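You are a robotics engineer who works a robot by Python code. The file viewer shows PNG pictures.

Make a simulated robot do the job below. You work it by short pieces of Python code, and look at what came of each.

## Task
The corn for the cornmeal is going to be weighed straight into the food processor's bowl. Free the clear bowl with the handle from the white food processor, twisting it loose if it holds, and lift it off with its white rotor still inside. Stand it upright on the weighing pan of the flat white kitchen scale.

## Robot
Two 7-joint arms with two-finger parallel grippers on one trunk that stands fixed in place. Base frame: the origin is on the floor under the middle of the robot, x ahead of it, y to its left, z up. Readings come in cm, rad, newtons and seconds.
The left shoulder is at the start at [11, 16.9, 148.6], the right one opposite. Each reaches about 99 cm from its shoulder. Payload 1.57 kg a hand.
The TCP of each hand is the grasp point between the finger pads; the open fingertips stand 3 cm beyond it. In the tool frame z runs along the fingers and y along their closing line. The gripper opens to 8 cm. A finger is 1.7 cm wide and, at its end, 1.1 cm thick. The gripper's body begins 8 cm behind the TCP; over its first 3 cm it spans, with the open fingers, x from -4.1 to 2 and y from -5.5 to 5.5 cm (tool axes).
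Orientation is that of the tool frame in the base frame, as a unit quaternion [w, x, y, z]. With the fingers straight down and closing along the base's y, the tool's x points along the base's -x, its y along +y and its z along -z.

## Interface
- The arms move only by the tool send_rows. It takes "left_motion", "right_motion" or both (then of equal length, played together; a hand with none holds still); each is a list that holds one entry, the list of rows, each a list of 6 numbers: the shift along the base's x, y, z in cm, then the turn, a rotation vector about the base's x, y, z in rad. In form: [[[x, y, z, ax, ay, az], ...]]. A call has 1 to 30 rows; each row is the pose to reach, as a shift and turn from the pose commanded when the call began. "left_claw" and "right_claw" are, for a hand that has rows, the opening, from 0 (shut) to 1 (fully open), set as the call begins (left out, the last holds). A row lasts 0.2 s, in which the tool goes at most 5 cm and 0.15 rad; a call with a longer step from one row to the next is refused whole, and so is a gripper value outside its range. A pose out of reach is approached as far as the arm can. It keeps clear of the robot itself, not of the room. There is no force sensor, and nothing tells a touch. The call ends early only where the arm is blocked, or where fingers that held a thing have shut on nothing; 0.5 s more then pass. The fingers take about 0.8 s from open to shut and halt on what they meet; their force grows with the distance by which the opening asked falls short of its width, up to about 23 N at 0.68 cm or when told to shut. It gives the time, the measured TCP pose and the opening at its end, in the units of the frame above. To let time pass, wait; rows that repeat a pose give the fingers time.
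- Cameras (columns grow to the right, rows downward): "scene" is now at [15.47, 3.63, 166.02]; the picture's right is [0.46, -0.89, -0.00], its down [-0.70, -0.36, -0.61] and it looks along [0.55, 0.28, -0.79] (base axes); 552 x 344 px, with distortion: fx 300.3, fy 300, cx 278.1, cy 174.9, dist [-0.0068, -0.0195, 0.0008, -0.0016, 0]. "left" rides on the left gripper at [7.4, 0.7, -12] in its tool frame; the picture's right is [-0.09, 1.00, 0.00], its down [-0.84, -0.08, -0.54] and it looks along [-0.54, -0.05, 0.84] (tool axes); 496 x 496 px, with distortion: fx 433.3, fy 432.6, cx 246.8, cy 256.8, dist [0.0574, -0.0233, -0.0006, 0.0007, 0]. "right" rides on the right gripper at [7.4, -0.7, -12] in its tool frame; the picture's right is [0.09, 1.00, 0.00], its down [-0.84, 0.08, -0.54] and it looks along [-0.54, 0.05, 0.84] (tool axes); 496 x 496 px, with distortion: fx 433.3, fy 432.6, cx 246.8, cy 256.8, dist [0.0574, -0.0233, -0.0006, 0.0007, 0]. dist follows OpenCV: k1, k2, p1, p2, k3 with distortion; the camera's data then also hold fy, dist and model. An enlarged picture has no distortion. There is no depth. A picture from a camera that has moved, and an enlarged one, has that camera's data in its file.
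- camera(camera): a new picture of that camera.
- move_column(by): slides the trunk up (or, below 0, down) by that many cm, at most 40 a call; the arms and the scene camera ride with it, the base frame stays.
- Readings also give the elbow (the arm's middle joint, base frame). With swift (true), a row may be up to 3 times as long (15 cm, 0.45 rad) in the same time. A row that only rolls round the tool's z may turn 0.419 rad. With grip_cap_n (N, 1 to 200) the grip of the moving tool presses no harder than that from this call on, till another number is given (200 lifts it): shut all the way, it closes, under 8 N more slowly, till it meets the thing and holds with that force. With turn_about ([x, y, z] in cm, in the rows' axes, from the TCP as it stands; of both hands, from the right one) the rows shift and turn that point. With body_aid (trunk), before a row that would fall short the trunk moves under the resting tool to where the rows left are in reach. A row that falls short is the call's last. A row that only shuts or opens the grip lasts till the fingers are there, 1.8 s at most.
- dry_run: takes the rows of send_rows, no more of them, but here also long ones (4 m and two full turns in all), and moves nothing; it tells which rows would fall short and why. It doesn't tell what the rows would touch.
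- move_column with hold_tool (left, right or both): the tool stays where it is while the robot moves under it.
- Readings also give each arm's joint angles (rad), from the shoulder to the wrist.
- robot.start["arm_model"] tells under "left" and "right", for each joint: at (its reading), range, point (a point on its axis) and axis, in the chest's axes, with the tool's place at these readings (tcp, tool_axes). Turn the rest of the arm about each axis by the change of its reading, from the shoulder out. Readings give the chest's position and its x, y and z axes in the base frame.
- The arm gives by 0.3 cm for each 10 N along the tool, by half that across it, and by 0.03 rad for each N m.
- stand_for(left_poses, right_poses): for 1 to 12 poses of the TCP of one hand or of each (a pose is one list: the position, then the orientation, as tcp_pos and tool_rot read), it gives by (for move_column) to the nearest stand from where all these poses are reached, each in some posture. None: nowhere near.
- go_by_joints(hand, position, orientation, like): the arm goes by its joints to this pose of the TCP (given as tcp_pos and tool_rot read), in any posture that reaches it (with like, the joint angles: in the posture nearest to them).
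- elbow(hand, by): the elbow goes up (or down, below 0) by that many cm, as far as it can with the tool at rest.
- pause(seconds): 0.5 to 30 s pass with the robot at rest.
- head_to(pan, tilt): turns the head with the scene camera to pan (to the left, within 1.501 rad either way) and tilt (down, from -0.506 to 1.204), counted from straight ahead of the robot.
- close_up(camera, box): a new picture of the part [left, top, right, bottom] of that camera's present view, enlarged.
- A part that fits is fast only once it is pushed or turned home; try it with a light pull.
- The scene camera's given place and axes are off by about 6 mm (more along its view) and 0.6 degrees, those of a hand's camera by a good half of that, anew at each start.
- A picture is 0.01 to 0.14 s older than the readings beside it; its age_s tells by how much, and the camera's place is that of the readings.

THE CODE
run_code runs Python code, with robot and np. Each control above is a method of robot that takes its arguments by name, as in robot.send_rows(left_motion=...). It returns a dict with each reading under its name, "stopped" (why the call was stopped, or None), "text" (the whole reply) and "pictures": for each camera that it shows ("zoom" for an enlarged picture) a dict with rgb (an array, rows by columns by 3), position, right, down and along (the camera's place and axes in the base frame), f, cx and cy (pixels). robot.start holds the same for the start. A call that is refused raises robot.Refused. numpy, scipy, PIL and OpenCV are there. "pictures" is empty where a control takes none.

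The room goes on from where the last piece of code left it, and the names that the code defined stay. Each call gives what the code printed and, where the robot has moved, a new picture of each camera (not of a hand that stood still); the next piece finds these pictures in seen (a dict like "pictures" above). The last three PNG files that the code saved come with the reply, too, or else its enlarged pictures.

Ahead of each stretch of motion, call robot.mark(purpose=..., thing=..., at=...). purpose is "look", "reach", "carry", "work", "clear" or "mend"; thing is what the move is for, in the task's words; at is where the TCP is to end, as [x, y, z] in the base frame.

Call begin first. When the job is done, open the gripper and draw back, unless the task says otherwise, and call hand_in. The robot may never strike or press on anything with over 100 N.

Request:
begin()

```text
The code runs in /workdir/runs/start0.
clock: 0.0
left_tcp_pos: [44.58, 55.59, 100.72]
left_tool_rot: [-0.001, 0.001, 1.0, 0.0]
left_opening: 8.03
left_joint angles: [0.166, 0.262, 0.597, 0.258, 0.845, -0.688, -0.735]
left_elbow: [30.15, 42.75, 122.71]
right_tcp_pos: [66.66, -31.01, 116.77]
right_tool_rot: [-0.001, 0.0, 1.0, 0.0]
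right_opening: 8.01
right_joint angles: [0.892, 0.552, -0.426, 0.113, 0.072, -0.691, -0.007]
right_elbow: [46.99, -30.99, 138.48]
trunk travel left (down, up): [-80.0, 9.0]
chest position: [0.42, 0.18, 140.13]
chest axes: [[1.0, 0.0, -0.0029], [0.0, 1.0, -0.0003], [0.0029, 0.0003, 1.0]]
head pan, tilt: [0.473, 0.909]
at 0 s; pictures: scene, right, left
```

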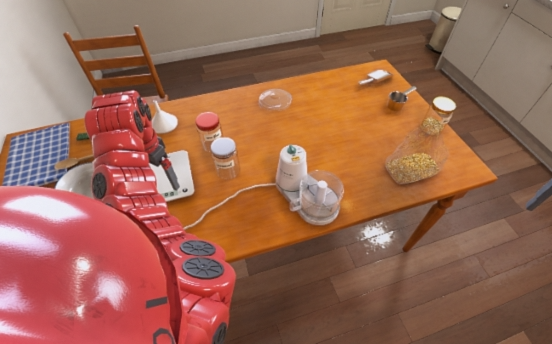

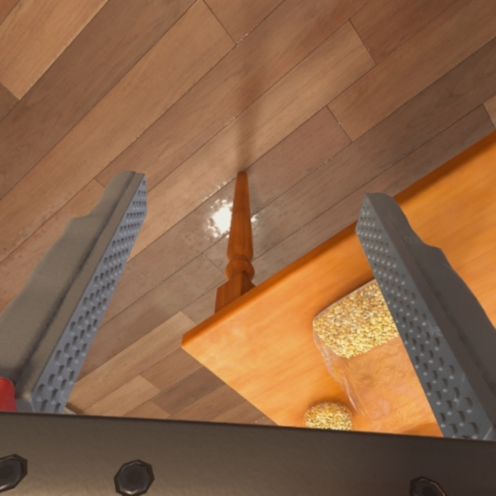

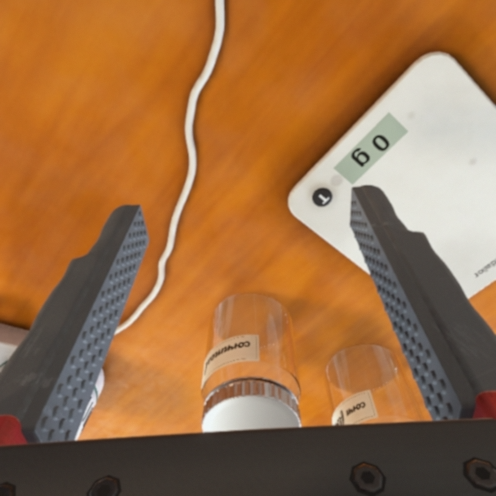

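```python
print(robot.start.keys())
for k,v in robot.start['pictures'].items():
    print(k,{a:b for a,b in v.items() if a!='rgb'})
print(robot.start['arm_model'])
z=robot.close_up(camera='scene',box=[262,135,362,235])
print(z['text'])
print({a:b for a,b in z['pictures']['zoom'].items() if a!='rgb'}, z['pictures']['zoom']['rgb'].shape)
z2=robot.close_up(camera='scene',box=[100,100,260,230])
```

```text
dict_keys(['stopped', 'text', 'clock', 'left_tcp_pos', 'left_tool_rot', 'left_opening', 'left_joint angles', 'left_elbow', 'right_tcp_pos', 'right_tool_rot', 'right_opening', 'right_joint angles', 'right_elbow', 'trunk travel left (down, up)', 'chest position', 'chest axes', 'head pan, tilt', 'pictures', 'arm_model'])
scene {'position': array([ 15.47,   3.63, 166.02]), 'right': array([ 0.455 , -0.8905, -0.001 ]), 'down': array([-0.7041, -0.3591, -0.6126]), 'along': array([ 0.5451,  0.2794, -0.7904]), 'f': 300.3, 'cx': 278.1, 'cy': 174.9, 'fy': 300.0, 'dist': array([-0.0068, -0.0195,  0.0008, -0.0016,  0.    ]), 'model': 'radial', 'age_s': 0.093}
right {'position': array([ 59.42, -31.62, 128.92]), 'right': array([-9.010e-02,  9.959e-01,  9.000e-04]), 'down': array([0.8377, 0.0753, 0.5409]), 'along': array([ 0.5386,  0.0495, -0.841 ]), 'f': 433.3, 'cx': 246.8, 'cy': 256.8, 'fy': 432.6, 'dist': array([ 0.0574, -0.0233, -0.0006,  0.0007,  0.    ]), 'model': 'radial', 'age_s': 0.072}
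left {'position': array([ 37.16,  56.11, 112.68]), 'right': array([9.220e-02, 9.958e-01, 4.000e-04]), 'down': array([ 0.837 , -0.0777,  0.5417]), 'along': array([ 0.5394, -0.0496, -0.8406]), 'f': 433.3, 'cx': 246.8, 'cy': 256.8, 'fy': 432.6, 'dist': array([ 0.0574, -0.0233, -0.0006,  0.0007,  0.    ]), 'model': 'radial', 'age_s': 0.079}
{'left': {'at': [0.16528, 0.26128, 0.59638, 0.25831, 0.84456, -0.68714, -0.73531], 'range': [[-2.46091, 2.46091], [-0.41888, 0.64577], [-0.62832, 0.62832], [-0.29671, 0.64577], [-2.86234, 2.86234], [-0.68068, 0.68068], [-3.00197, 3.00197]], 'point': [[10.58, 16.89, 8.59], [14.93, 17.61, -10.45], [21.75, 22.03, -17.88], [29.7, 42.62, -17.3], [33.46, 46.02, -14.57], [43.94, 55.49, -17.52], [43.96, 55.49, -23.52]], 'axis': [[-0.0029, -0.0003, 1.0], [0.4935, -2.9591, 0.0004], [1.3931, 0.2325, 1.4161], [2.8393, -1.0233, -2.6251], [-0.6519, -0.5915, -0.4745], [2.0124, -2.2249, 0.0085], [-0.0046, -0.0004, 1.0]], 'slides': [False, False, False, False, False, False, False], 'tcp': [44.03, 55.5, -39.02], 'tool_axes': [[-1.0, 0.0, -0.0046], [0.0, 1.0, 0.0004], [0.0046, 0.0004, -1.0]]}, 'right': {'at': [0.89169, 0.55117, -0.42516, 0.11275, 0.07173, -0.69132, -0.0075], 'range': [[-2.46091, 2.46091], [-0.41888, 0.64577], [-0.62832, 0.62832], [-0.29671, 0.64577], [-2.86234, 2.86234], [-0.68068, 0.68068], [-3.00197, 3.00197]], 'point': [[10.58, -16.99, 8.58], [15.74, -23.33, -7.41], [24.47, -30.37, -6.48], [46.73, -31.02, -1.35], [51.76, -31.06, 1.45], [65.88, -31.18, -1.37], [65.91, -31.18, -7.37]], 'axis': [[0.0029, 0.0003, -1.0], [-2.3345, -1.8842, -0.0073], [0.1096, -0.1281, -1.9929], [-0.1733, -3.9886, 0.2468], [0.8739, -0.0079, 0.486], [-0.0256, -2.9999, -0.0026], [0.0044, 0.0008, -1.0]], 'slides': [False, False, False, False, False, False, False],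 'tcp': [65.98, -31.16, -22.87], 'tool_axes': [[-1.0, 0.001, -0.0044], [0.001, 1.0, 0.0008], [0.0044, 0.0008, -1.0]]}}
3.46 times; it has an f, cx and cy of its own
{'position': array([ 15.47,   3.63, 166.02]), 'right': array([ 0.455 , -0.8905, -0.001 ]), 'down': array([-0.7041, -0.3591, -0.6126]), 'along': array([ 0.5451,  0.2794, -0.7904]), 'f': 1038.5, 'cx': 158.4, 'cy': 138.2, 'age_s': 0.093} (347, 552, 3)
at 0 s; pictures: 002_zoom.png, 003_zoom.png
```

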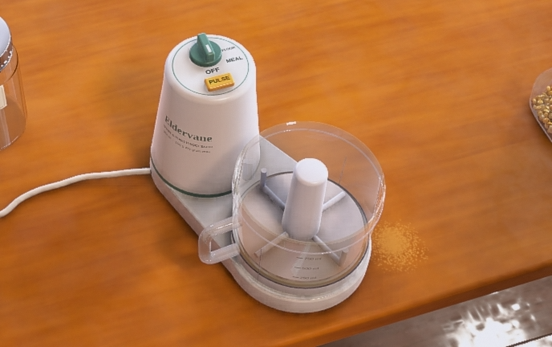

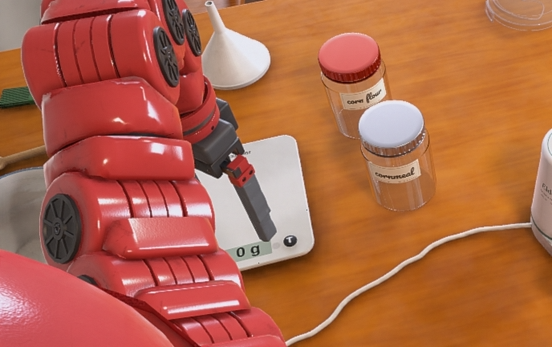

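```python
from PIL import Image
import cv2
def sv(p,name,s=2):
    im=Image.fromarray(p['rgb'] if isinstance(p,dict) else p)
    im=im.resize((int(im.width*s),int(im.height*s)),Image.BICUBIC); im.save(name)
zA=robot.close_up(camera='scene',box=[278,167,354,228])['pictures']['zoom']
sv(zA,'a.png',2)
zB=robot.close_up(camera='scene',box=[278,185,328,228])['pictures']['zoom']
sv(zB,'b.png',2)
zC=robot.close_up(camera='left',box=[0,290,150,440])['pictures']['zoom']
sv(zC,'c.png',1.5)
for q in (zA,zB): print({a:b for a,b in q.items() if a!='rgb'})
```

```text
{'position': array([ 15.47,   3.63, 166.02]), 'right': array([ 0.455 , -0.8905, -0.001 ]), 'down': array([-0.7041, -0.3591, -0.6126]), 'along': array([ 0.5451,  0.2794, -0.7904]), 'f': 1701.8, 'cx': 60.6, 'cy': 44.8, 'age_s': 0.093}
{'position': array([ 15.47,   3.63, 166.02]), 'right': array([ 0.455 , -0.8905, -0.001 ]), 'down': array([-0.7041, -0.3591, -0.6126]), 'along': array([ 0.5451,  0.2794, -0.7904]), 'f': 2421.1, 'cx': 74.8, 'cy': -81.9, 'age_s': 0.093}
at 0 s; pictures: a.png, b.png, c.png
```

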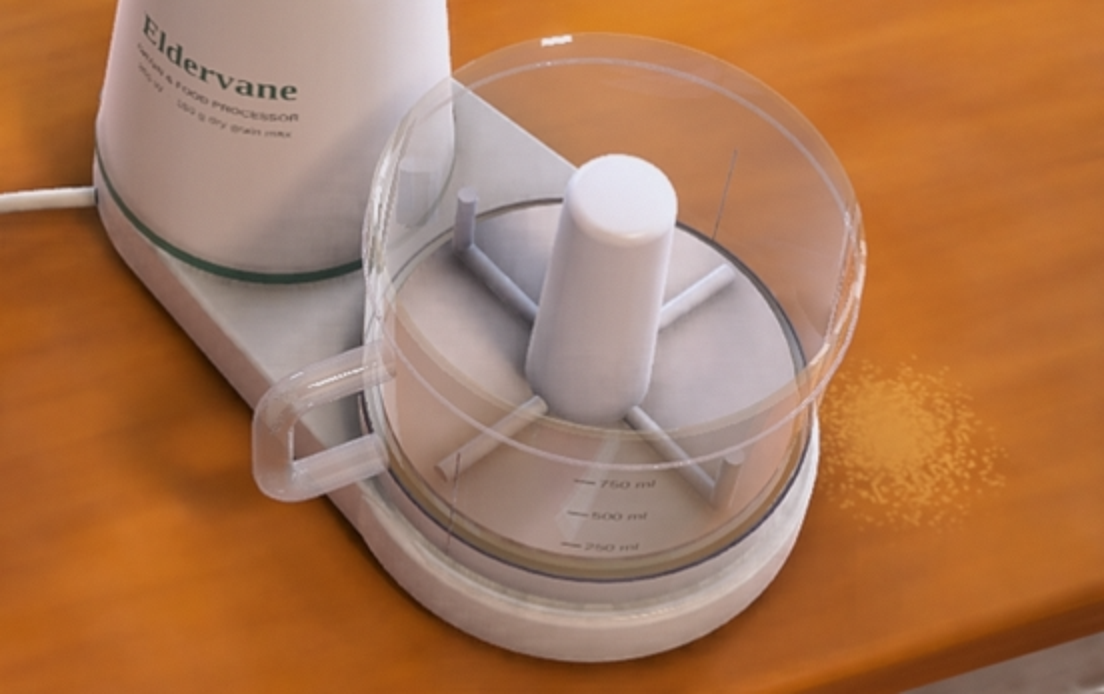

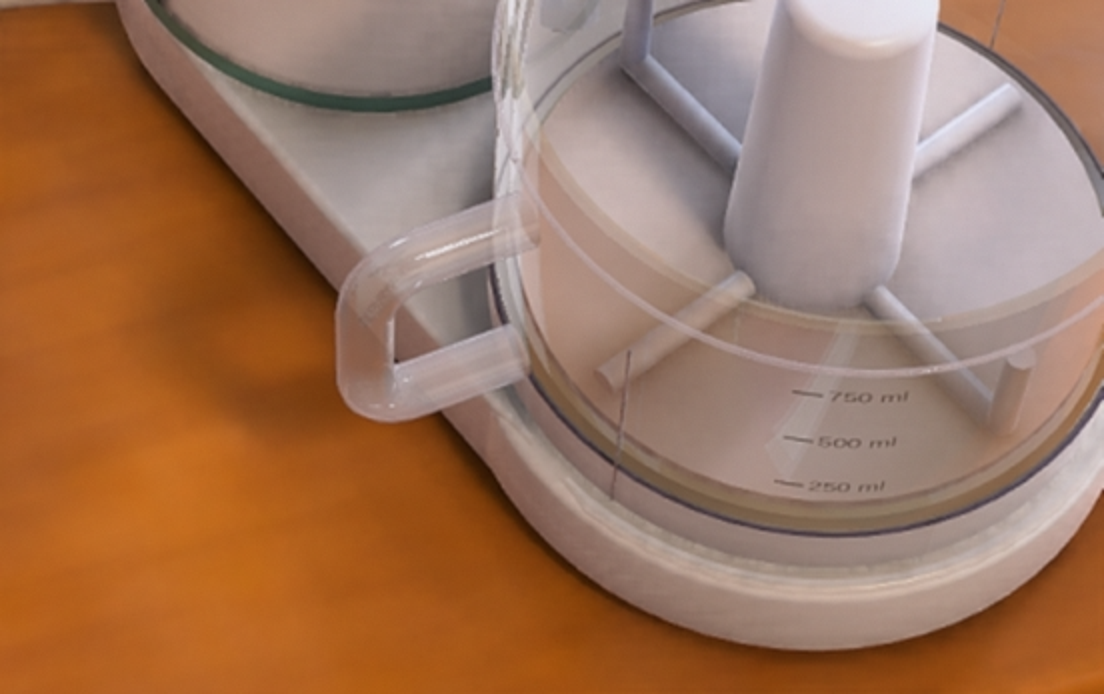

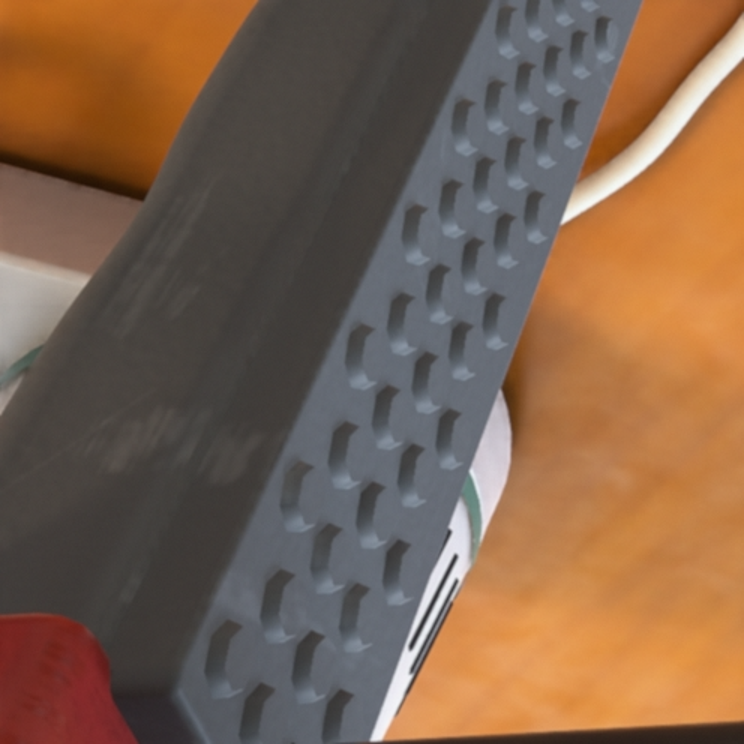

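```python
def ray(p,u,v):
    fy=p.get('fy',p['f'])
    if 'dist' in p:
        K=np.array([[p['f'],0,p['cx']],[0,fy,p['cy']],[0,0,1]])
        x,y=cv2.undistortPoints(np.array([[[u,v]]],float),K,np.array(p['dist'],float))[0,0]
    else:
        x=(u-p['cx'])/p['f']; y=(v-p['cy'])/fy
    d=p['right']*x+p['down']*y+p['along']
    return np.array(p['position']),d/np.linalg.norm(d)
def onz(p,u,v,z):
    o,d=ray(p,u,v); return o+d*(z-o[2])/d[2]
def tri(*obs):
    A=np.zeros((3,3));b=np.zeros(3);R=[]
    for p,u,v in obs:
        o,d=ray(p,u,v);M=np.eye(3)-np.outer(d,d);A+=M;b+=M@o;R.append((o,M))
    X=np.linalg.solve(A,b)
    return X.round(2),[round(float(np.linalg.norm(M@(X-o))),2) for o,M in R]
def proj(p,X):
    X=np.atleast_2d(X)-p['position']
    z=X@p['along'];x=X@p['right']/z;y=X@p['down']/z
    if 'dist' in p:
        k1,k2,p1,p2,k3=p['dist'];r2=x*x+y*y;k=1+k1*r2+k2*r2**2+k3*r2**3
        x,y=x*k+2*p1*x*y+p2*(r2+2*x*x),y*k+p1*(r2+2*y*y)+2*p2*x*y
    return np.stack([x*p['f']+p['cx'],y*p.get('fy',p['f'])+p['cy']],1)
S0=robot.start['pictures']
zS=robot.close_up(camera='scene',box=[145,140,245,210])['pictures']['zoom']; sv(zS,'a.png',2)
sv(S0['left'],'b.png',2)
zT=robot.close_up(camera='scene',box=[380,130,510,210])['pictures']['zoom']; sv(zT,'c.png',2)
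```

```text
at 0 s; pictures: a.png, b.png, c.png
```

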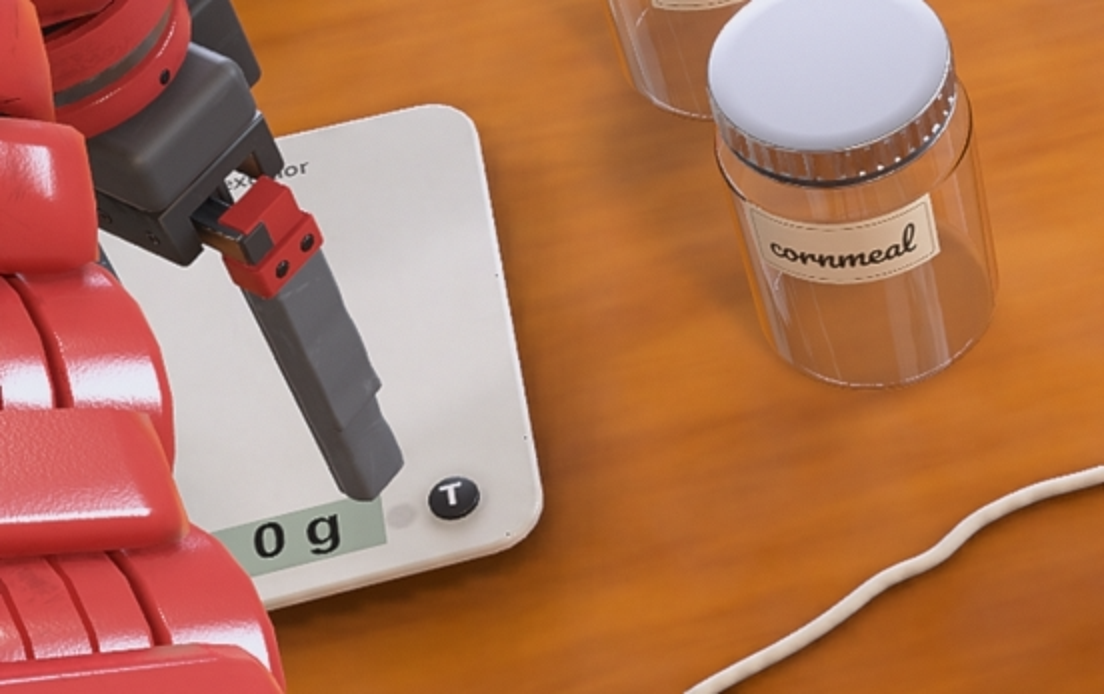

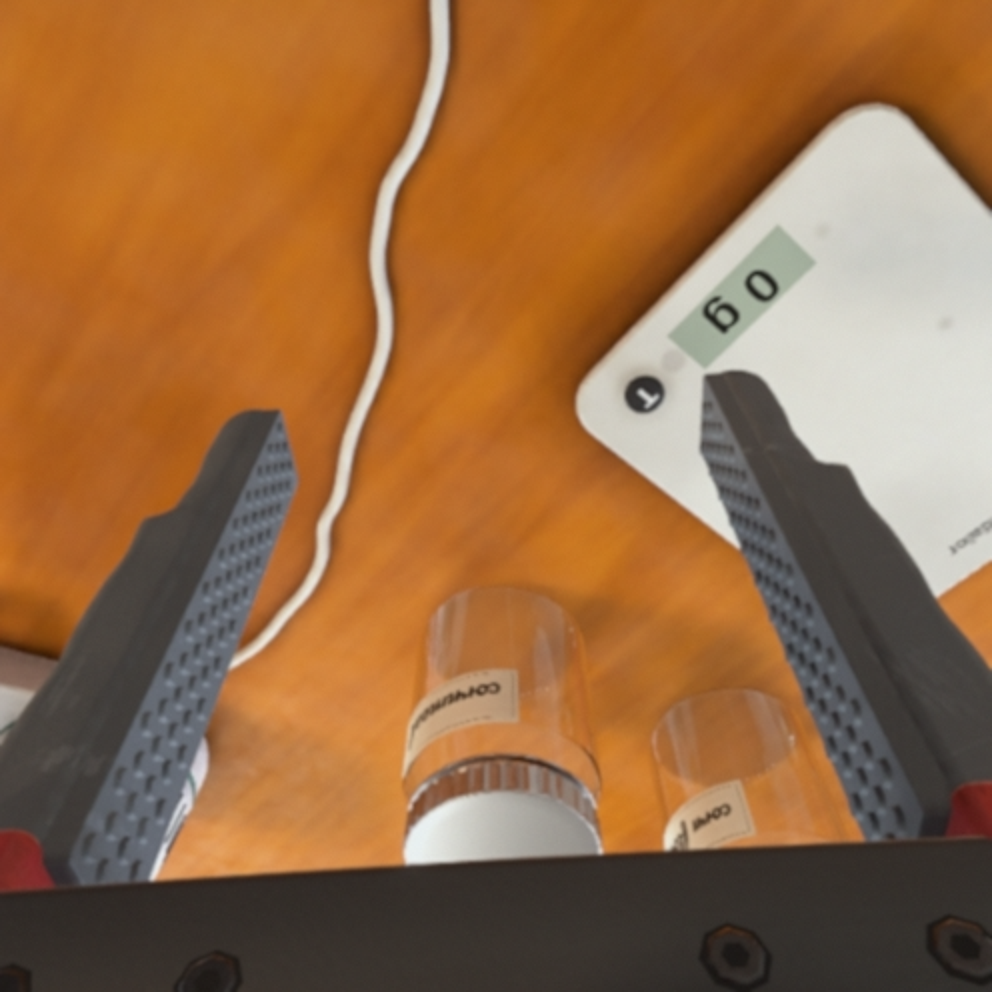

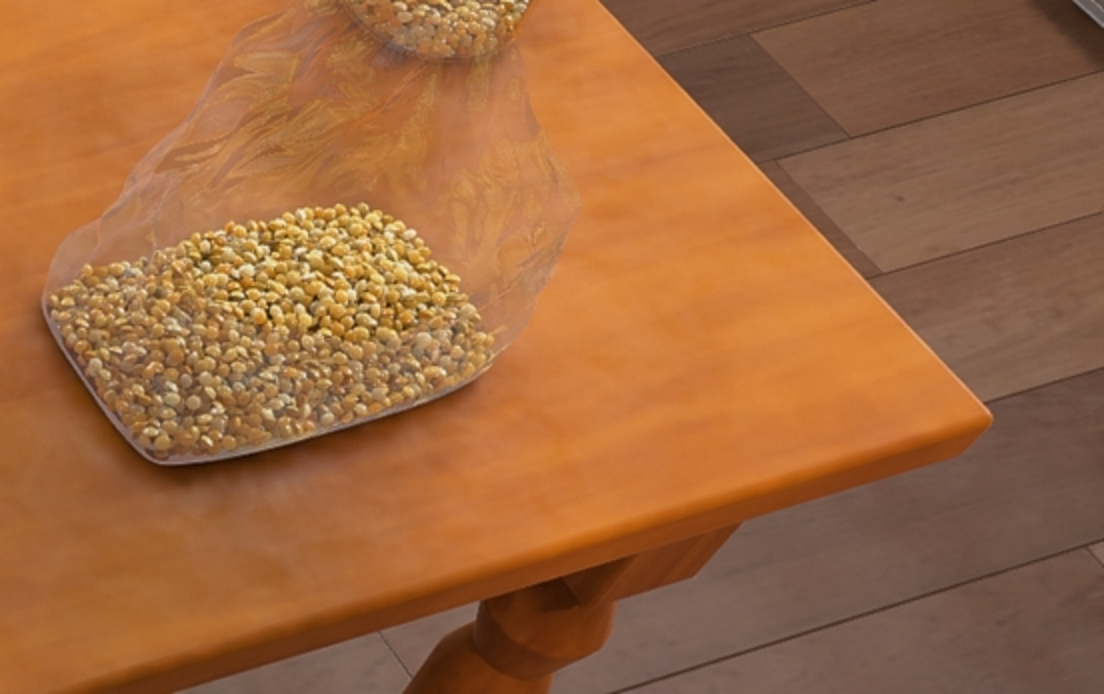

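```python
L=S0['left'];Rr=S0['right']
print('T',tri((zS,453/2,495/2),(L,645/2,395/2)))
print('0',tri((zS,269/2,540/2),(L,761/2,287/2)))
print('disp corner',tri((zS,386/2,543/2),(L,667/2,335/2)))
print('table corner',tri((zT,992/2,415/2),(Rr,182,345)))
print('label',tri((zS,748/2,204/2),(L,518/2,722/2)))
```

```text
T (array([54.6 , 61.32, 77.66]), [0.5, 0.5])
0 (array([49.96, 65.81, 78.06]), [0.41, 0.41])
disp corner (array([51.83, 62.17, 77.73]), [0.47, 0.47])
table corner (array([107.29, -36.97,  81.39]), [0.67, 0.67])
label (array([66.3 , 54.69, 85.3 ]), [0.38, 0.38])
at 0 s; pictures: none, as the robot has not moved
```

```python
from scipy.optimize import least_squares
def fitc(p,pts,z,s=2):
    P=np.array([onz(p,u/s,v/s,z) for u,v in pts])[:,:2]
    r=least_squares(lambda q:np.linalg.norm(P-q[:2],axis=1)-q[2],[*P.mean(0),7])
    return r.x.round(2),np.abs(r.fun).max().round(2)
base=[(600,661),(700,640),(780,570),(815,480),(480,625),(400,560)]
print('base',fitc(zA,base,76))
rim=[(590,32),(700,52),(780,105),(840,175),(866,250),(600,432),(365,245),(400,130),(450,78)]
for z in (86,88,90,92,94): print(z,'rim',fitc(zA,rim,z), 'hub',onz(zA,622/2,195/2,z).round(2))
bot=[(600,580),(700,560),(780,490),(810,410),(480,550),(400,490),(362,410)]
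for z in (79,80,81,82): print(z,'bot',fitc(zA,bot,z))
z1=robot.close_up(camera='scene',box=[296,192,352,228])['pictures']['zoom']; sv(z1,'a.png',2)
z2=robot.close_up(camera='scene',box=[280,168,330,200])['pictures']['zoom']; sv(z2,'b.png',2)
z3=robot.close_up(camera='scene',box=[268,140,322,176])['pictures']['zoom']; sv(z3,'c.png',2)
```

```text
base (array([71.29, 16.14,  6.94]), np.float64(0.14))
86 rim (array([72.65, 16.98,  7.08]), np.float64(0.16)) hub [73.82 17.2  86.  ]
88 rim (array([71.22, 16.65,  6.9 ]), np.float64(0.15)) hub [72.36 16.86 88.  ]
90 rim (array([69.79, 16.31,  6.72]), np.float64(0.15)) hub [70.9  16.52 90.  ]
92 rim (array([68.36, 15.98,  6.55]), np.float64(0.15)) hub [69.44 16.18 92.  ]
94 rim (array([66.93, 15.65,  6.37]), np.float64(0.14)) hub [67.98 15.84 94.  ]
79 bot (array([71.85, 16.84,  6.81]), np.float64(0.08))
80 bot (array([71.2 , 16.69,  6.74]), np.float64(0.08))
81 bot (array([70.55, 16.54,  6.66]), np.float64(0.08))
82 bot (array([69.9 , 16.39,  6.58]), np.float64(0.08))
at 0 s; pictures: a.png, b.png, c.png
```

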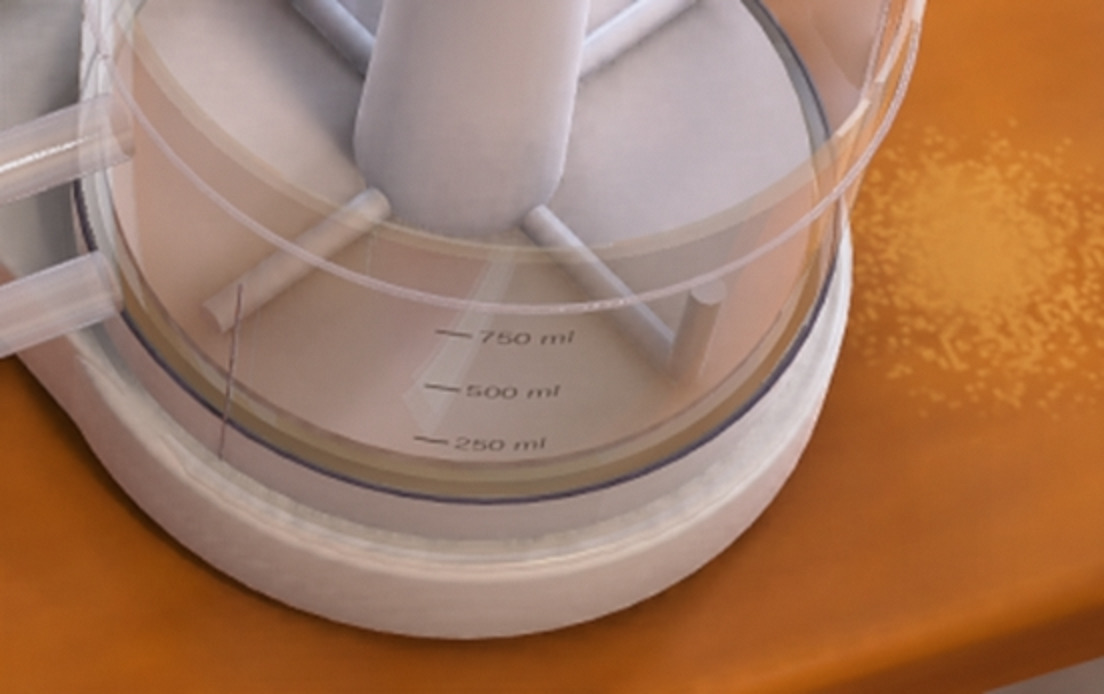

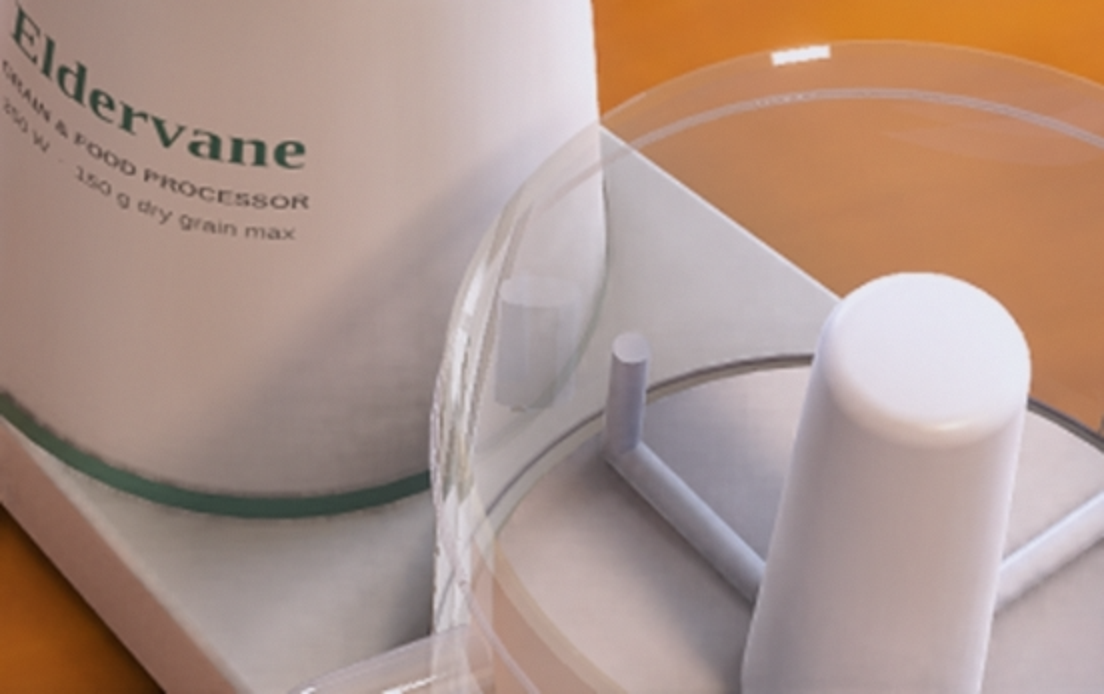

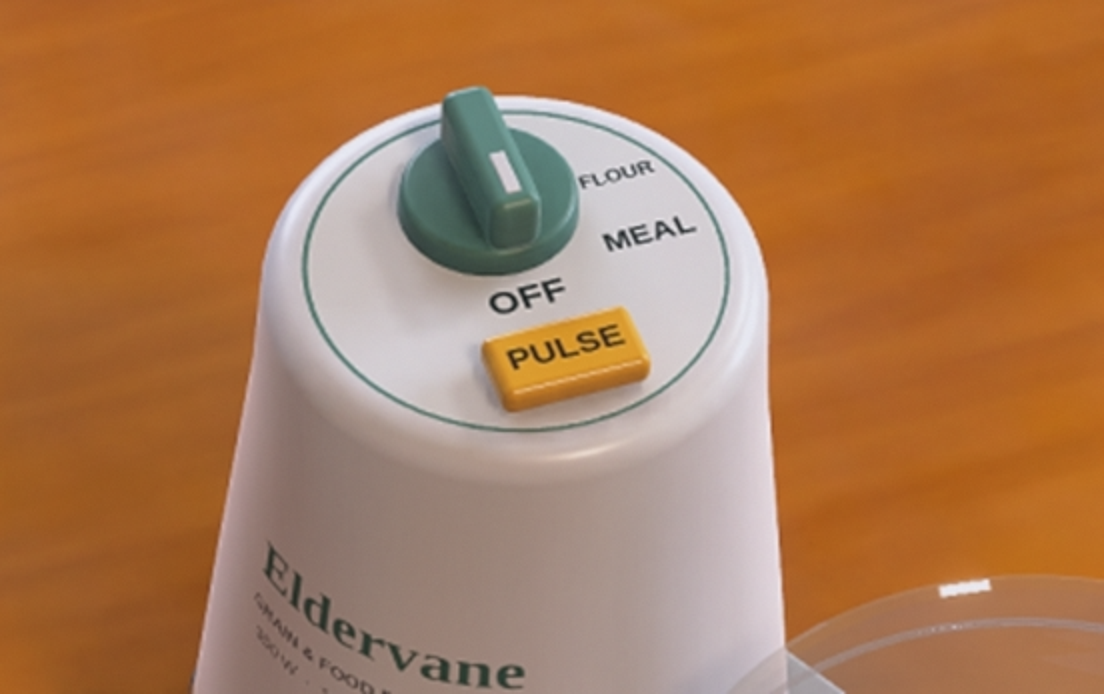

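```python
C=np.array([70.8,16.5])
def pol(P): 
    d=P[:2]-C; return round(float(np.hypot(*d)),2),round(float(np.degrees(np.arctan2(d[1],d[0]))),1)
for name,(u,v) in dict(h_top_root=(375,362),h_top_corner=(278,405),h_low_corner=(280,480),h_low_root=(380,452),tab_top=(413,163),tab_bot=(412,220),seam1=(448,552),seam2=(736,150),mark=(565,545)).items():
    print(name,[(z,pol(onz(zA,u/2,v/2,z))) for z in (79,81,83,85,87)])
for z in (90,92,94,96): print('tower top',z,onz(z3,517/2,270/2,z).round(2),pol(onz(z3,517/2,270/2,z)))
for z in (78.5,79.5): print('green',z,fitc(zA,[(97,160),(115,205),(160,245),(220,272),(290,280),(350,270),(440,205),(453,160)],z))
for n,(u,v) in dict(a=(560,402),b=(878,85),c=(940,597),d=(992,212),e=(738,550),T=(645,395),d1=(706,368),d2=(816,262)).items(): print(n,onz(L,u/2,v/2,77.7).round(2))
for n,(u,v) in dict(a=(548,530),c=(468,98),f=(275,140)).items(): print(n,onz(zS,u/2,v/2,77.7).round(2))
print('jar',fitc(zS,[(770,340),(820,378),(880,387),(950,355),(995,290)],76))
for z in (86,88,90): print(z,onz(zS,830/2,62/2,z))
for n,(u,v) in dict(e1=(230,261),e2=(496,179)).items(): print(n,onz(S0['scene'],u,v,76).round(1))
print('corner by right', onz(Rr,182,345,76), onz(zT,496,207.5,76))
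```

```text
h_top_root [(79, (6.33, 100.5)), (81, (6.27, 112.5)), (83, (6.47, 124.2)), (85, (6.93, 134.8)), (87, (7.59, 143.9))]
h_top_corner [(79, (9.07, 115.4)), (81, (9.23, 123.3)), (83, (9.56, 130.9)), (85, (10.04, 137.8)), (87, (10.65, 144.0))]
h_low_corner [(79, (9.39, 131.7)), (81, (9.86, 138.3)), (83, (10.46, 144.3)), (85, (11.16, 149.6)), (87, (11.94, 154.3))]
h_low_root [(79, (6.23, 130.0)), (81, (6.77, 139.9)), (83, (7.49, 148.1)), (85, (8.34, 154.8)), (87, (9.27, 160.2))]
tab_top [(79, (10.38, 52.9)), (81, (9.18, 58.1)), (83, (8.07, 64.8)), (85, (7.11, 73.5)), (87, (6.36, 84.5))]
tab_bot [(79, (8.51, 60.3)), (81, (7.49, 67.6)), (83, (6.63, 77.1)), (85, (6.0, 88.9)), (87, (5.67, 102.8))]
seam1 [(79, (6.41, 165.7)), (81, (7.45, 170.3)), (83, (8.52, 173.8)), (85, (9.62, 176.5)), (87, (10.73, 178.6))]
seam2 [(79, (11.44, -3.5)), (81, (9.94, -5.6)), (83, (8.45, -8.5)), (85, (6.99, -12.6)), (87, (5.59, -18.9))]
mark [(79, (4.65, -162.8)), (81, (5.85, -163.7)), (83, (7.04, -164.3)), (85, (8.24, -164.7)), (87, (9.44, -165.1))]
tower top 90 [78.19 30.02 90.  ] (15.41, 61.3)
tower top 92 [76.54 29.32 92.  ] (14.05, 65.9)
tower top 94 [74.89 28.63 94.  ] (12.8, 71.4)
tower top 96 [73.24 27.93 96.  ] (11.69, 77.9)
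green 78.5 (array([76.58, 29.39,  5.86]), np.float64(0.08))
green 79.5 (array([75.88, 29.1 ,  5.79]), np.float64(0.08))
a [54.02 57.52 77.7 ]
b [42.67 69.44 77.7 ]
c [66.69 76.   77.7 ]
d [47.6  74.44 77.7 ]
e [62.84 65.8  77.7 ]
T [54.03 61.25 77.7 ]
d1 [53.01 63.85 77.7 ]
d2 [48.85 68.   77.7 ]
a [55.45 57.46 77.7 ]
c [71.08 73.09 77.7 ]
f [65.76 78.54 77.7 ]
jar (array([71.15, 53.89,  4.56]), np.float64(0.14))
86 [73.3650306  55.77890429 86.        ]
88 [71.91801659 54.47550753 88.        ]
90 [70.47100257 53.17211077 90.        ]
e1 [40.7 33.3 76. ]
e2 [113.5 -39.2  76. ]
corner by right [111.70016082 -37.67884651  76.        ] [114.16842886 -39.64137107  76.        ]
at 0 s; pictures: none, as the robot has not moved
```

```python
from scipy.spatial.transform import Rotation as Rot
def q2R(q): return Rot.from_quat([q[1],q[2],q[3],q[0]])
def R2q(R): x,y,z,w=R.as_quat(); return [float(w),float(x),float(y),float(z)]
R0=q2R([0,0,1,0])
def Rdown(az): return Rot.from_rotvec([0,0,np.radians(az-180)])*R0   # tool x points to azimuth az
cmdP=np.array(robot.start['left_tcp_pos'],float); cmdR=R0
def ease(n): t=np.arange(1,n+1)/n; return t*t*(3-2*t)
def rows_to(P,R,n):
    d=np.array(P)-cmdP; rv=(R*cmdR.inv()).as_rotvec()
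    return [[*map(float,d*s),*map(float,rv*s)] for s in ease(n)]
def send(rows,**kw):
    global cmdP,cmdR,last
    last=robot.send_rows(left_motion=[rows],**kw)
    cmdP=cmdP+np.array(rows[-1][:3]); cmdR=Rot.from_rotvec(rows[-1][3:])*cmdR
    print('stopped',last['stopped'],'cmd',cmdP.round(2),'tcp',last['left_tcp_pos'],'rot err',(q2R(last['left_tool_rot'])*cmdR.inv()).as_rotvec().round(4),'open',last['left_opening'],'joints',last['left_joint angles'],'chest',last['chest position'])
    return last
poses=[[62.5,23.5,98,*R2q(Rdown(138))],[63,23.3,83.7,*R2q(Rdown(138))],[60.5,18.5,83.7,*R2q(Rdown(170))],[60.5,18.5,98,*R2q(Rdown(170))],[47.6,74.4,83,*R2q(Rdown(170))],[47.6,74.4,95,*R2q(Rdown(170))]]
print(robot.stand_for(left_poses=poses)['text'])
rows=[]
for p in poses:
    rows.append([*map(float,np.array(p[:3])-cmdP),*map(float,(q2R(p[3:])*cmdR.inv()).as_rotvec())])
print(robot.dry_run(left_motion=[rows])['text'])
```

```text
by: None
left hand would fall short: row 4, 5, 6 (row 4: joint 2, 3 at its end (1 is at the shoulder); short by 3.5 cm and 0.0 rad; no clear posture reaches the last pose from here; it does with the tool turned by [0.524, -0.087, 0.0] rad about the base axes; with body_aid the robot looks for a place from which the rows are in reach)
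at 0 s; pictures: scene
```

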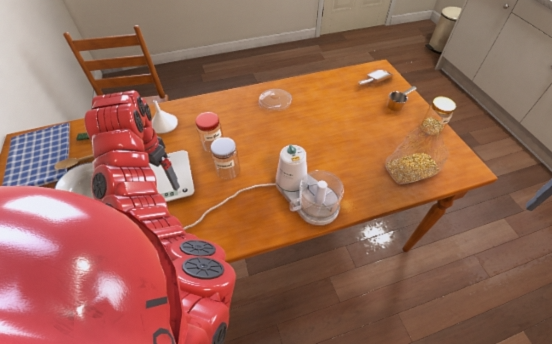

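```python
AM=robot.start['arm_model']
def fk(q,side='left',chest=None,full=False):
    m=AM[side];R=np.eye(3);t=np.zeros(3);pts=[]
    for i in range(7):
        p=np.array(m['point'][i]);a=np.array(m['axis'][i])
        pts.append(R@p+t)
        Ri=Rot.from_rotvec(a*(q[i]-m['at'][i])).as_matrix()
        t=R@(p-Ri@p)+t;R=R@Ri
    P=R@np.array(m['tcp'])+t;Rt=R@np.array(m['tool_axes']).T
    CA=np.array(robot.start['chest axes']).T;cp=np.array(robot.start['chest position'] if chest is None else chest)
    if full: return [CA@p+cp for p in pts]
    return CA@P+cp,Rot.from_matrix(CA@Rt)
q0=np.array(robot.start['left_joint angles'])
print(fk(q0)[0])
def ik(P,R,dz=0,qi=None,side='left'):
    lo,hi=np.array(AM[side]['range']).T
    qi=np.clip(q0 if qi is None else qi,lo+1e-3,hi-1e-3)
    ch=np.array(robot.start['chest position'])+[0,0,dz]
    def f(q):
        p,r=fk(q,side,ch); return np.r_[p-P,30*(r*R.inv()).as_rotvec(),0.02*(q-qi)]
    s=least_squares(f,qi,bounds=(lo,hi),max_nfev=60)
    return s.x,np.linalg.norm(s.fun[:6])
for dz in (9,0,-5,-10,-15,-20,-30):
    out=[]
    for p in poses:
        q,e=ik(np.array(p[:3]),q2R(p[3:]),dz);out.append(round(e,1))
    print(dz,out)
for p in poses: print(robot.stand_for(left_poses=[p])['text'])
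```

```text
[ 44.28751104  55.68626708 101.05084239]
9 [np.float64(0.0), np.float64(6.1), np.float64(4.0), np.float64(0.0), np.float64(18.0), np.float64(13.3)]
0 [np.float64(0.0), np.float64(1.9), np.float64(0.0), np.float64(0.0), np.float64(14.3), np.float64(11.1)]
-5 [np.float64(0.0), np.float64(0.2), np.float64(0.0), np.float64(1.4), np.float64(12.7), np.float64(10.3)]
-10 [np.float64(0.0), np.float64(0.0), np.float64(0.0), np.float64(0.0), np.float64(11.5), np.float64(9.9)]
-15 [np.float64(0.0), np.float64(0.0), np.float64(0.0), np.float64(0.0), np.float64(10.6), np.float64(9.8)]
-20 [np.float64(0.0), np.float64(0.0), np.float64(0.0), np.float64(0.0), np.float64(10.0), np.float64(10.1)]
-30 [np.float64(1.9), np.float64(0.0), np.float64(0.0), np.float64(1.4), np.float64(10.0), np.float64(11.7)]
by: 0.0
by: -10.0
by: -10.0
by: 0.0
by: None
by: None
at 0 s; pictures: scene
```

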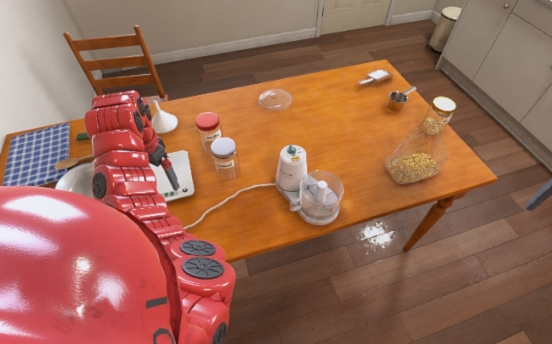

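```python
def Rlean(az,lean): # tool x toward az (and up), fingers lean toward the opposite of az
    return Rot.from_rotvec([0,0,np.radians(az-180)])*Rot.from_rotvec([0,-np.radians(lean),0])*R0
print(Rlean(180,30).as_matrix().T.round(2))
def rad(az): return np.array([np.cos(np.radians(az)),np.sin(np.radians(az)),0])
lo,hi=np.array(AM['left']['range']).T
gear=np.linalg.norm(AM['left']['axis'],axis=1)
SC=np.array([57.4,72.7])
def plan(lean,azf):
    c=np.r_[C,0];s=np.r_[SC,0];Z=np.array([0,0,1.])
    return [(c+14*rad(138)+94*Z,Rlean(138,lean)),(c+9.8*rad(138)+83.7*Z,Rlean(138,lean)),(c+9.8*rad(168)+83.7*Z,Rlean(168,lean)),(c+9.8*rad(168)+97*Z,Rlean(168,lean)),
     (np.r_[57,45,97]+9.8*rad((168+azf)/2),Rlean((168+azf)/2,lean)),(s+9.8*rad(azf)+90*Z,Rlean(azf,lean)),(s+9.8*rad(azf)+82.5*Z,Rlean(azf,lean))]
for lean in (20,30,45):
  for azf in (200,225):
    for dz in (0,-8,-15):
        q=q0;out=[]
        for P,R in plan(lean,azf):
            q,e=ik(P,R,dz,q);m=np.minimum(q-lo,hi-q)*gear
            out.append(f"{e:.1f}/j{m.argmin()+1}:{m.min():.2f}")
        print(lean,azf,dz,out)
```

```text
[[-0.87  0.   -0.5 ]
 [ 0.    1.    0.  ]
 [ 0.5   0.   -0.87]]
20 200 0 ['0.0/j6:0.17', '0.0/j6:0.66', '0.0/j3:0.02', '0.0/j3:0.00', '0.0/j3:0.00', '5.1/j6:0.71', '7.9/j6:0.86']
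20 200 -8 ['0.0/j6:0.04', '0.0/j6:0.36', '0.0/j3:0.18', '0.0/j6:0.00', '0.0/j3:0.00', '3.1/j6:0.54', '4.9/j6:0.70']
20 200 -15 ['0.2/j3:0.00', '0.0/j6:0.21', '0.0/j6:0.14', '2.4/j3:0.00', '1.6/j6:0.00', '2.1/j6:0.39', '3.2/j6:0.55']
20 225 0 ['0.0/j6:0.17', '0.0/j6:0.66', '0.0/j3:0.02', '0.0/j3:0.00', '0.0/j3:0.00', '2.7/j6:0.74', '5.6/j6:0.90']
20 225 -8 ['0.0/j6:0.04', '0.0/j6:0.36', '0.0/j3:0.18', '0.0/j6:0.00', '0.0/j3:0.00', '0.6/j6:0.55', '2.5/j6:0.72']
20 225 -15 ['0.2/j3:0.00', '0.0/j6:0.21', '0.0/j6:0.14', '2.4/j3:0.00', '2.4/j3:0.00', '0.0/j6:0.33', '0.7/j6:0.56']
30 200 0 ['0.0/j6:0.35', '0.0/j6:0.71', '0.0/j6:0.56', '0.0/j6:0.18', '0.0/j3:0.21', '3.7/j6:0.85', '6.8/j6:1.00']
30 200 -8 ['0.0/j6:0.16', '0.0/j6:0.40', '0.0/j6:0.21', '0.0/j6:0.00', '0.0/j3:0.18', '1.4/j6:0.67', '3.5/j6:0.84']
30 200 -15 ['0.0/j6:0.00', '0.0/j6:0.22', '0.0/j6:0.02', '0.0/j6:0.00', '0.0/j3:0.00', '0.2/j6:0.52', '1.5/j6:0.69']
30 225 0 ['0.0/j6:0.35', '0.0/j6:0.71', '0.0/j6:0.56', '0.0/j6:0.18', '0.0/j4:0.16', '0.5/j6:0.92', '3.8/j3:1.04']
30 225 -8 ['0.0/j6:0.16', '0.0/j6:0.40', '0.0/j6:0.21', '0.0/j6:0.00', '0.0/j6:0.10', '0.0/j3:0.44', '0.3/j6:0.91']
30 225 -15 ['0.0/j6:0.00', '0.0/j6:0.22', '0.0/j6:0.02', '0.0/j6:0.00', '0.0/j3:0.00', '0.0/j3:0.27', '0.0/j3:0.41']
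45 200 0 ['0.0/j3:0.24', '0.0/j3:0.82', '0.0/j3:0.42', '0.0/j3:0.24', '0.0/j3:0.00', '2.8/j3:0.99', '6.4/j3:1.01']
45 200 -8 ['0.0/j3:0.15', '0.0/j3:0.40', '0.0/j3:0.40', '0.0/j4:0.12', '0.0/j3:0.00', '0.0/j3:0.83', '2.5/j3:0.98']
45 200 -15 ['0.0/j6:0.29', '0.0/j6:0.46', '0.0/j4:0.15', '0.0/j6:0.00', '0.0/j4:0.12', '0.0/j6:0.58', '0.0/j6:0.88']
45 225 0 ['0.0/j3:0.24', '0.0/j3:0.82', '0.0/j3:0.42', '0.0/j3:0.24', '0.1/j4:0.00', '0.0/j3:0.52', '2.2/j3:1.05']
45 225 -8 ['0.0/j3:0.15', '0.0/j3:0.40', '0.0/j3:0.40', '0.0/j4:0.12', '1.9/j4:0.00', '0.0/j3:0.19', '0.0/j3:0.44']
45 225 -15 ['0.0/j6:0.29', '0.0/j6:0.46', '0.0/j4:0.15', '0.0/j6:0.00', '1.6/j4:0.00', '0.0/j3:0.20', '0.0/j3:0.36']
at 0 s; pictures: none, as the robot has not moved
```

```python
Z=np.array([0,0,1.])
Rg=Rlean(138,30); Pg=np.r_[C,83.7]+9.8*rad(138)
Ppre=Pg-11*Rg.as_matrix()[:,2]
rows=rows_to(Ppre,Rg,13)
d=robot.dry_run(left_motion=[rows]);print(d['text'])
if 'short' not in d['text'] or 'no row' in d['text'].lower():
    robot.mark(purpose='reach',thing='handle of the clear bowl',at=[float(x) for x in Pg])
    send(rows)
```

```text
every row is in reach
stopped None cmd [59.43 26.74 93.23] tcp [59.27, 26.61, 93.45] rot err [0.0018 0.0008 0.0007] open 8.03 joints [0.148, 0.129, 0.387, 0.4, 1.175, -0.536, -0.773] chest [0.45, 0.07, 140.1]
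at 4 s; pictures: scene, left
```

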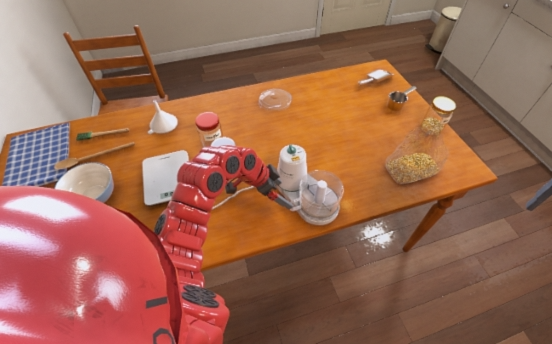

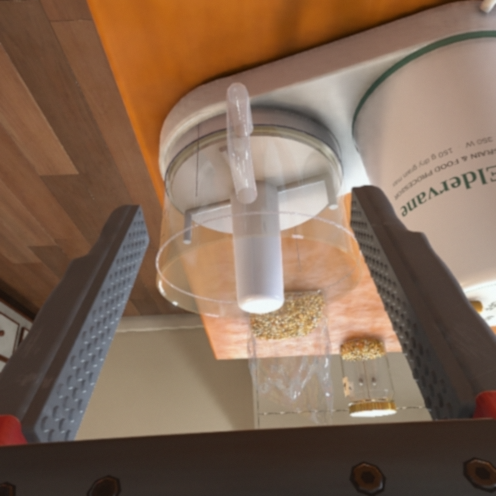

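```python
S1=dict(seen)
h1=robot.close_up(camera='left',box=[135,70,385,320])['pictures']['zoom']; sv(h1,'a.png',2)
h2=robot.close_up(camera='left',box=[175,75,315,215])['pictures']['zoom']; sv(h2,'b.png',2)
sc=robot.close_up(camera='scene',box=[115,140,215,215])['pictures']['zoom']; sv(sc,'c.png',2)
print(h1['rgb'].shape,h1['position'])
```

```text
(496, 496, 3) [50.65 35.33 99.97]
at 4 s; pictures: a.png, b.png, c.png
```

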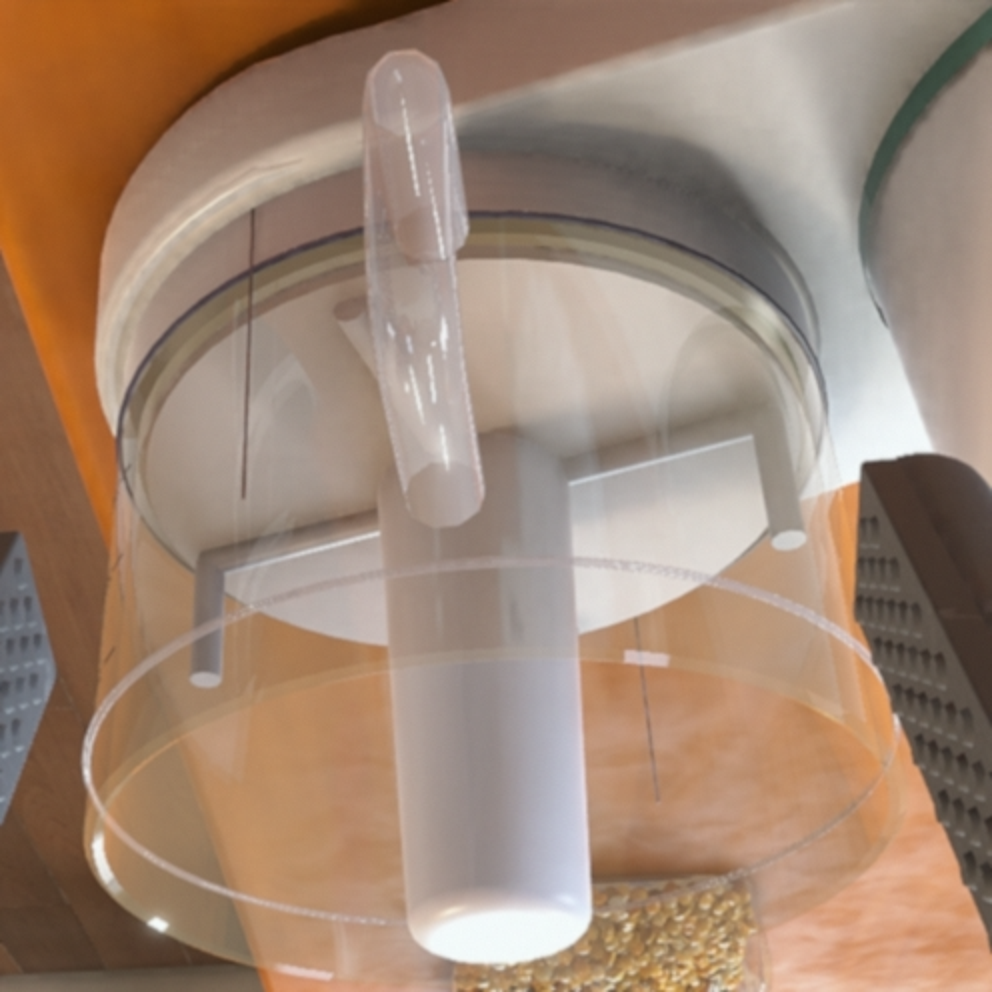

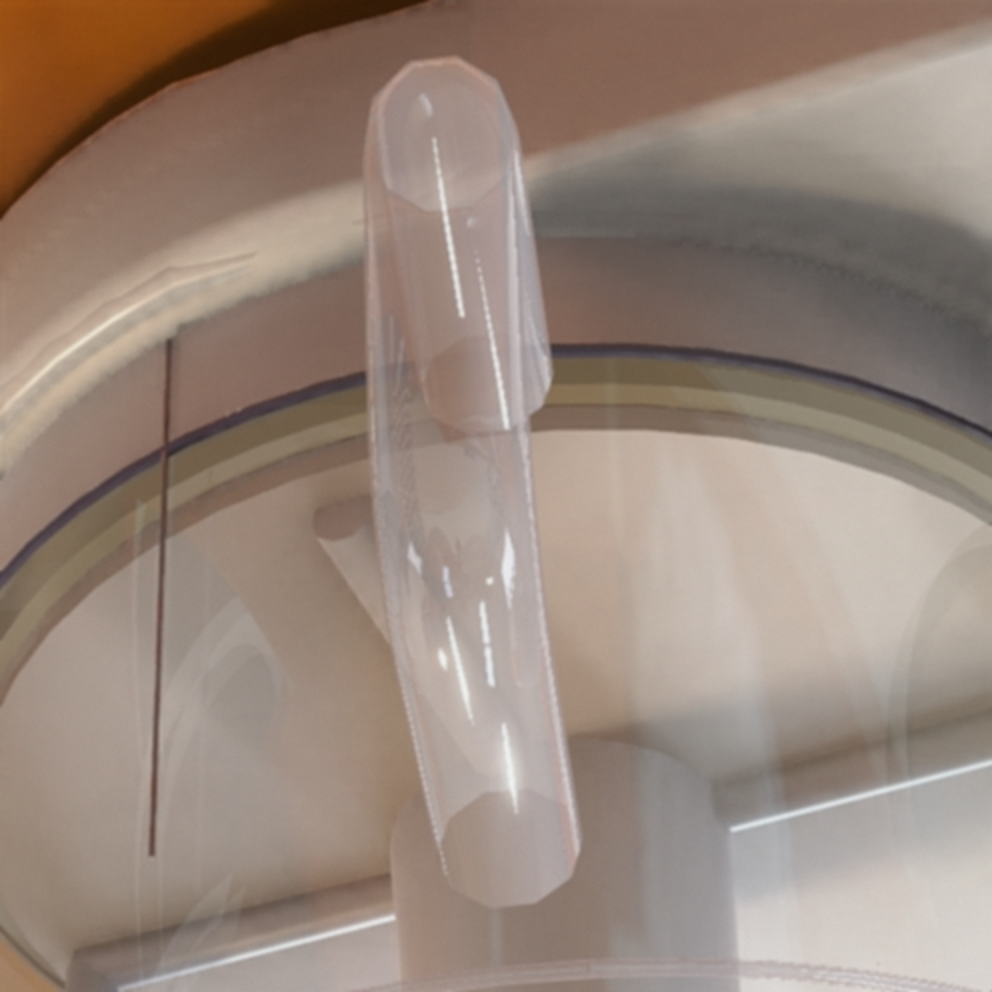

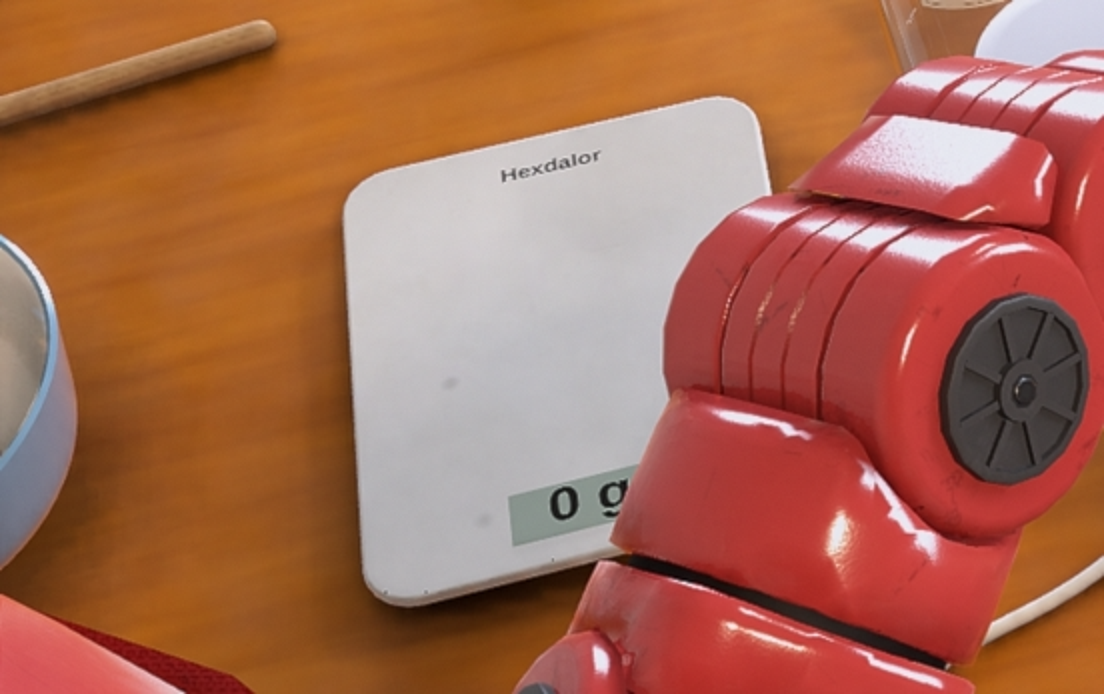

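```python
F=dict(post1=((467,193),(788,540)),post2=((733,458),(205,680)),hub=((622,193),(500,935)),s1t=((459,452),(243,498)),s1b=((448,552),(253,210)),s2t=((736,150),(658,802)),
 htr=((388,362),(445,493)),hlr=((380,452),(432,232)),hlc=((292,478),(404,92)),arm=((443,472),(348,310)))
for k,(a,b) in F.items():
    X,e=tri((zA,a[0]/2-.25,a[1]/2-.25),(h1,b[0]/2-.25,b[1]/2-.25));print(k,X,e,pol(X))
g=robot.close_up(camera='scene',box=[255,172,335,228])['pictures']['zoom']; sv(g,'a.png',2)
f1=robot.close_up(camera='left',box=[95,130,405,440])['pictures']['zoom']; sv(f1,'b.png',2)
def toolpts(r,pts): return np.array(r['left_tcp_pos'])+q2R(r['left_tool_rot']).apply(pts)
tips=toolpts(last,[[.85,4,3],[-.85,4,3],[.85,-4,3],[-.85,-4,3]])
print(proj(g,tips)*2,proj(f1,tips)*2)
```

```text
post1 [73.33 21.65 83.35] [0.35, 0.35] (5.74, 63.8)
post2 [68.21 11.33 83.45] [0.29, 0.29] (5.78, -116.6)
hub [70.8  16.44 89.73] [0.33, 0.33] (0.06, -90.0)
s1t [64.02 18.07 84.77] [0.33, 0.33] (6.96, 167.0)
s1b [64.2  18.07 78.9 ] [0.39, 0.39] (6.78, 166.6)
s2t [77.53 14.87 84.67] [0.32, 0.32] (6.92, -13.6)
htr [65.47 20.9  85.5 ] [0.27, 0.27] (6.91, 140.5)
hlr [65.53 20.9  80.53] [0.33, 0.33] (6.87, 140.1)
hlc [63.3  22.77 80.76] [0.43, 0.43] (9.78, 140.1)
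arm [65.51 18.92 80.84] [0.37, 0.37] (5.82, 155.4)
[[294.2208085  196.53828167]
 [349.39747521 159.42963131]
 [412.52263382 454.07571341]
 [471.05353762 416.05293422]] [[831.56732176 157.21707387]
 [825.55352393 289.98407073]
 [134.96556099 215.76414532]
 [166.58458163 342.13213836]]
at 4 s; pictures: a.png, b.png
```

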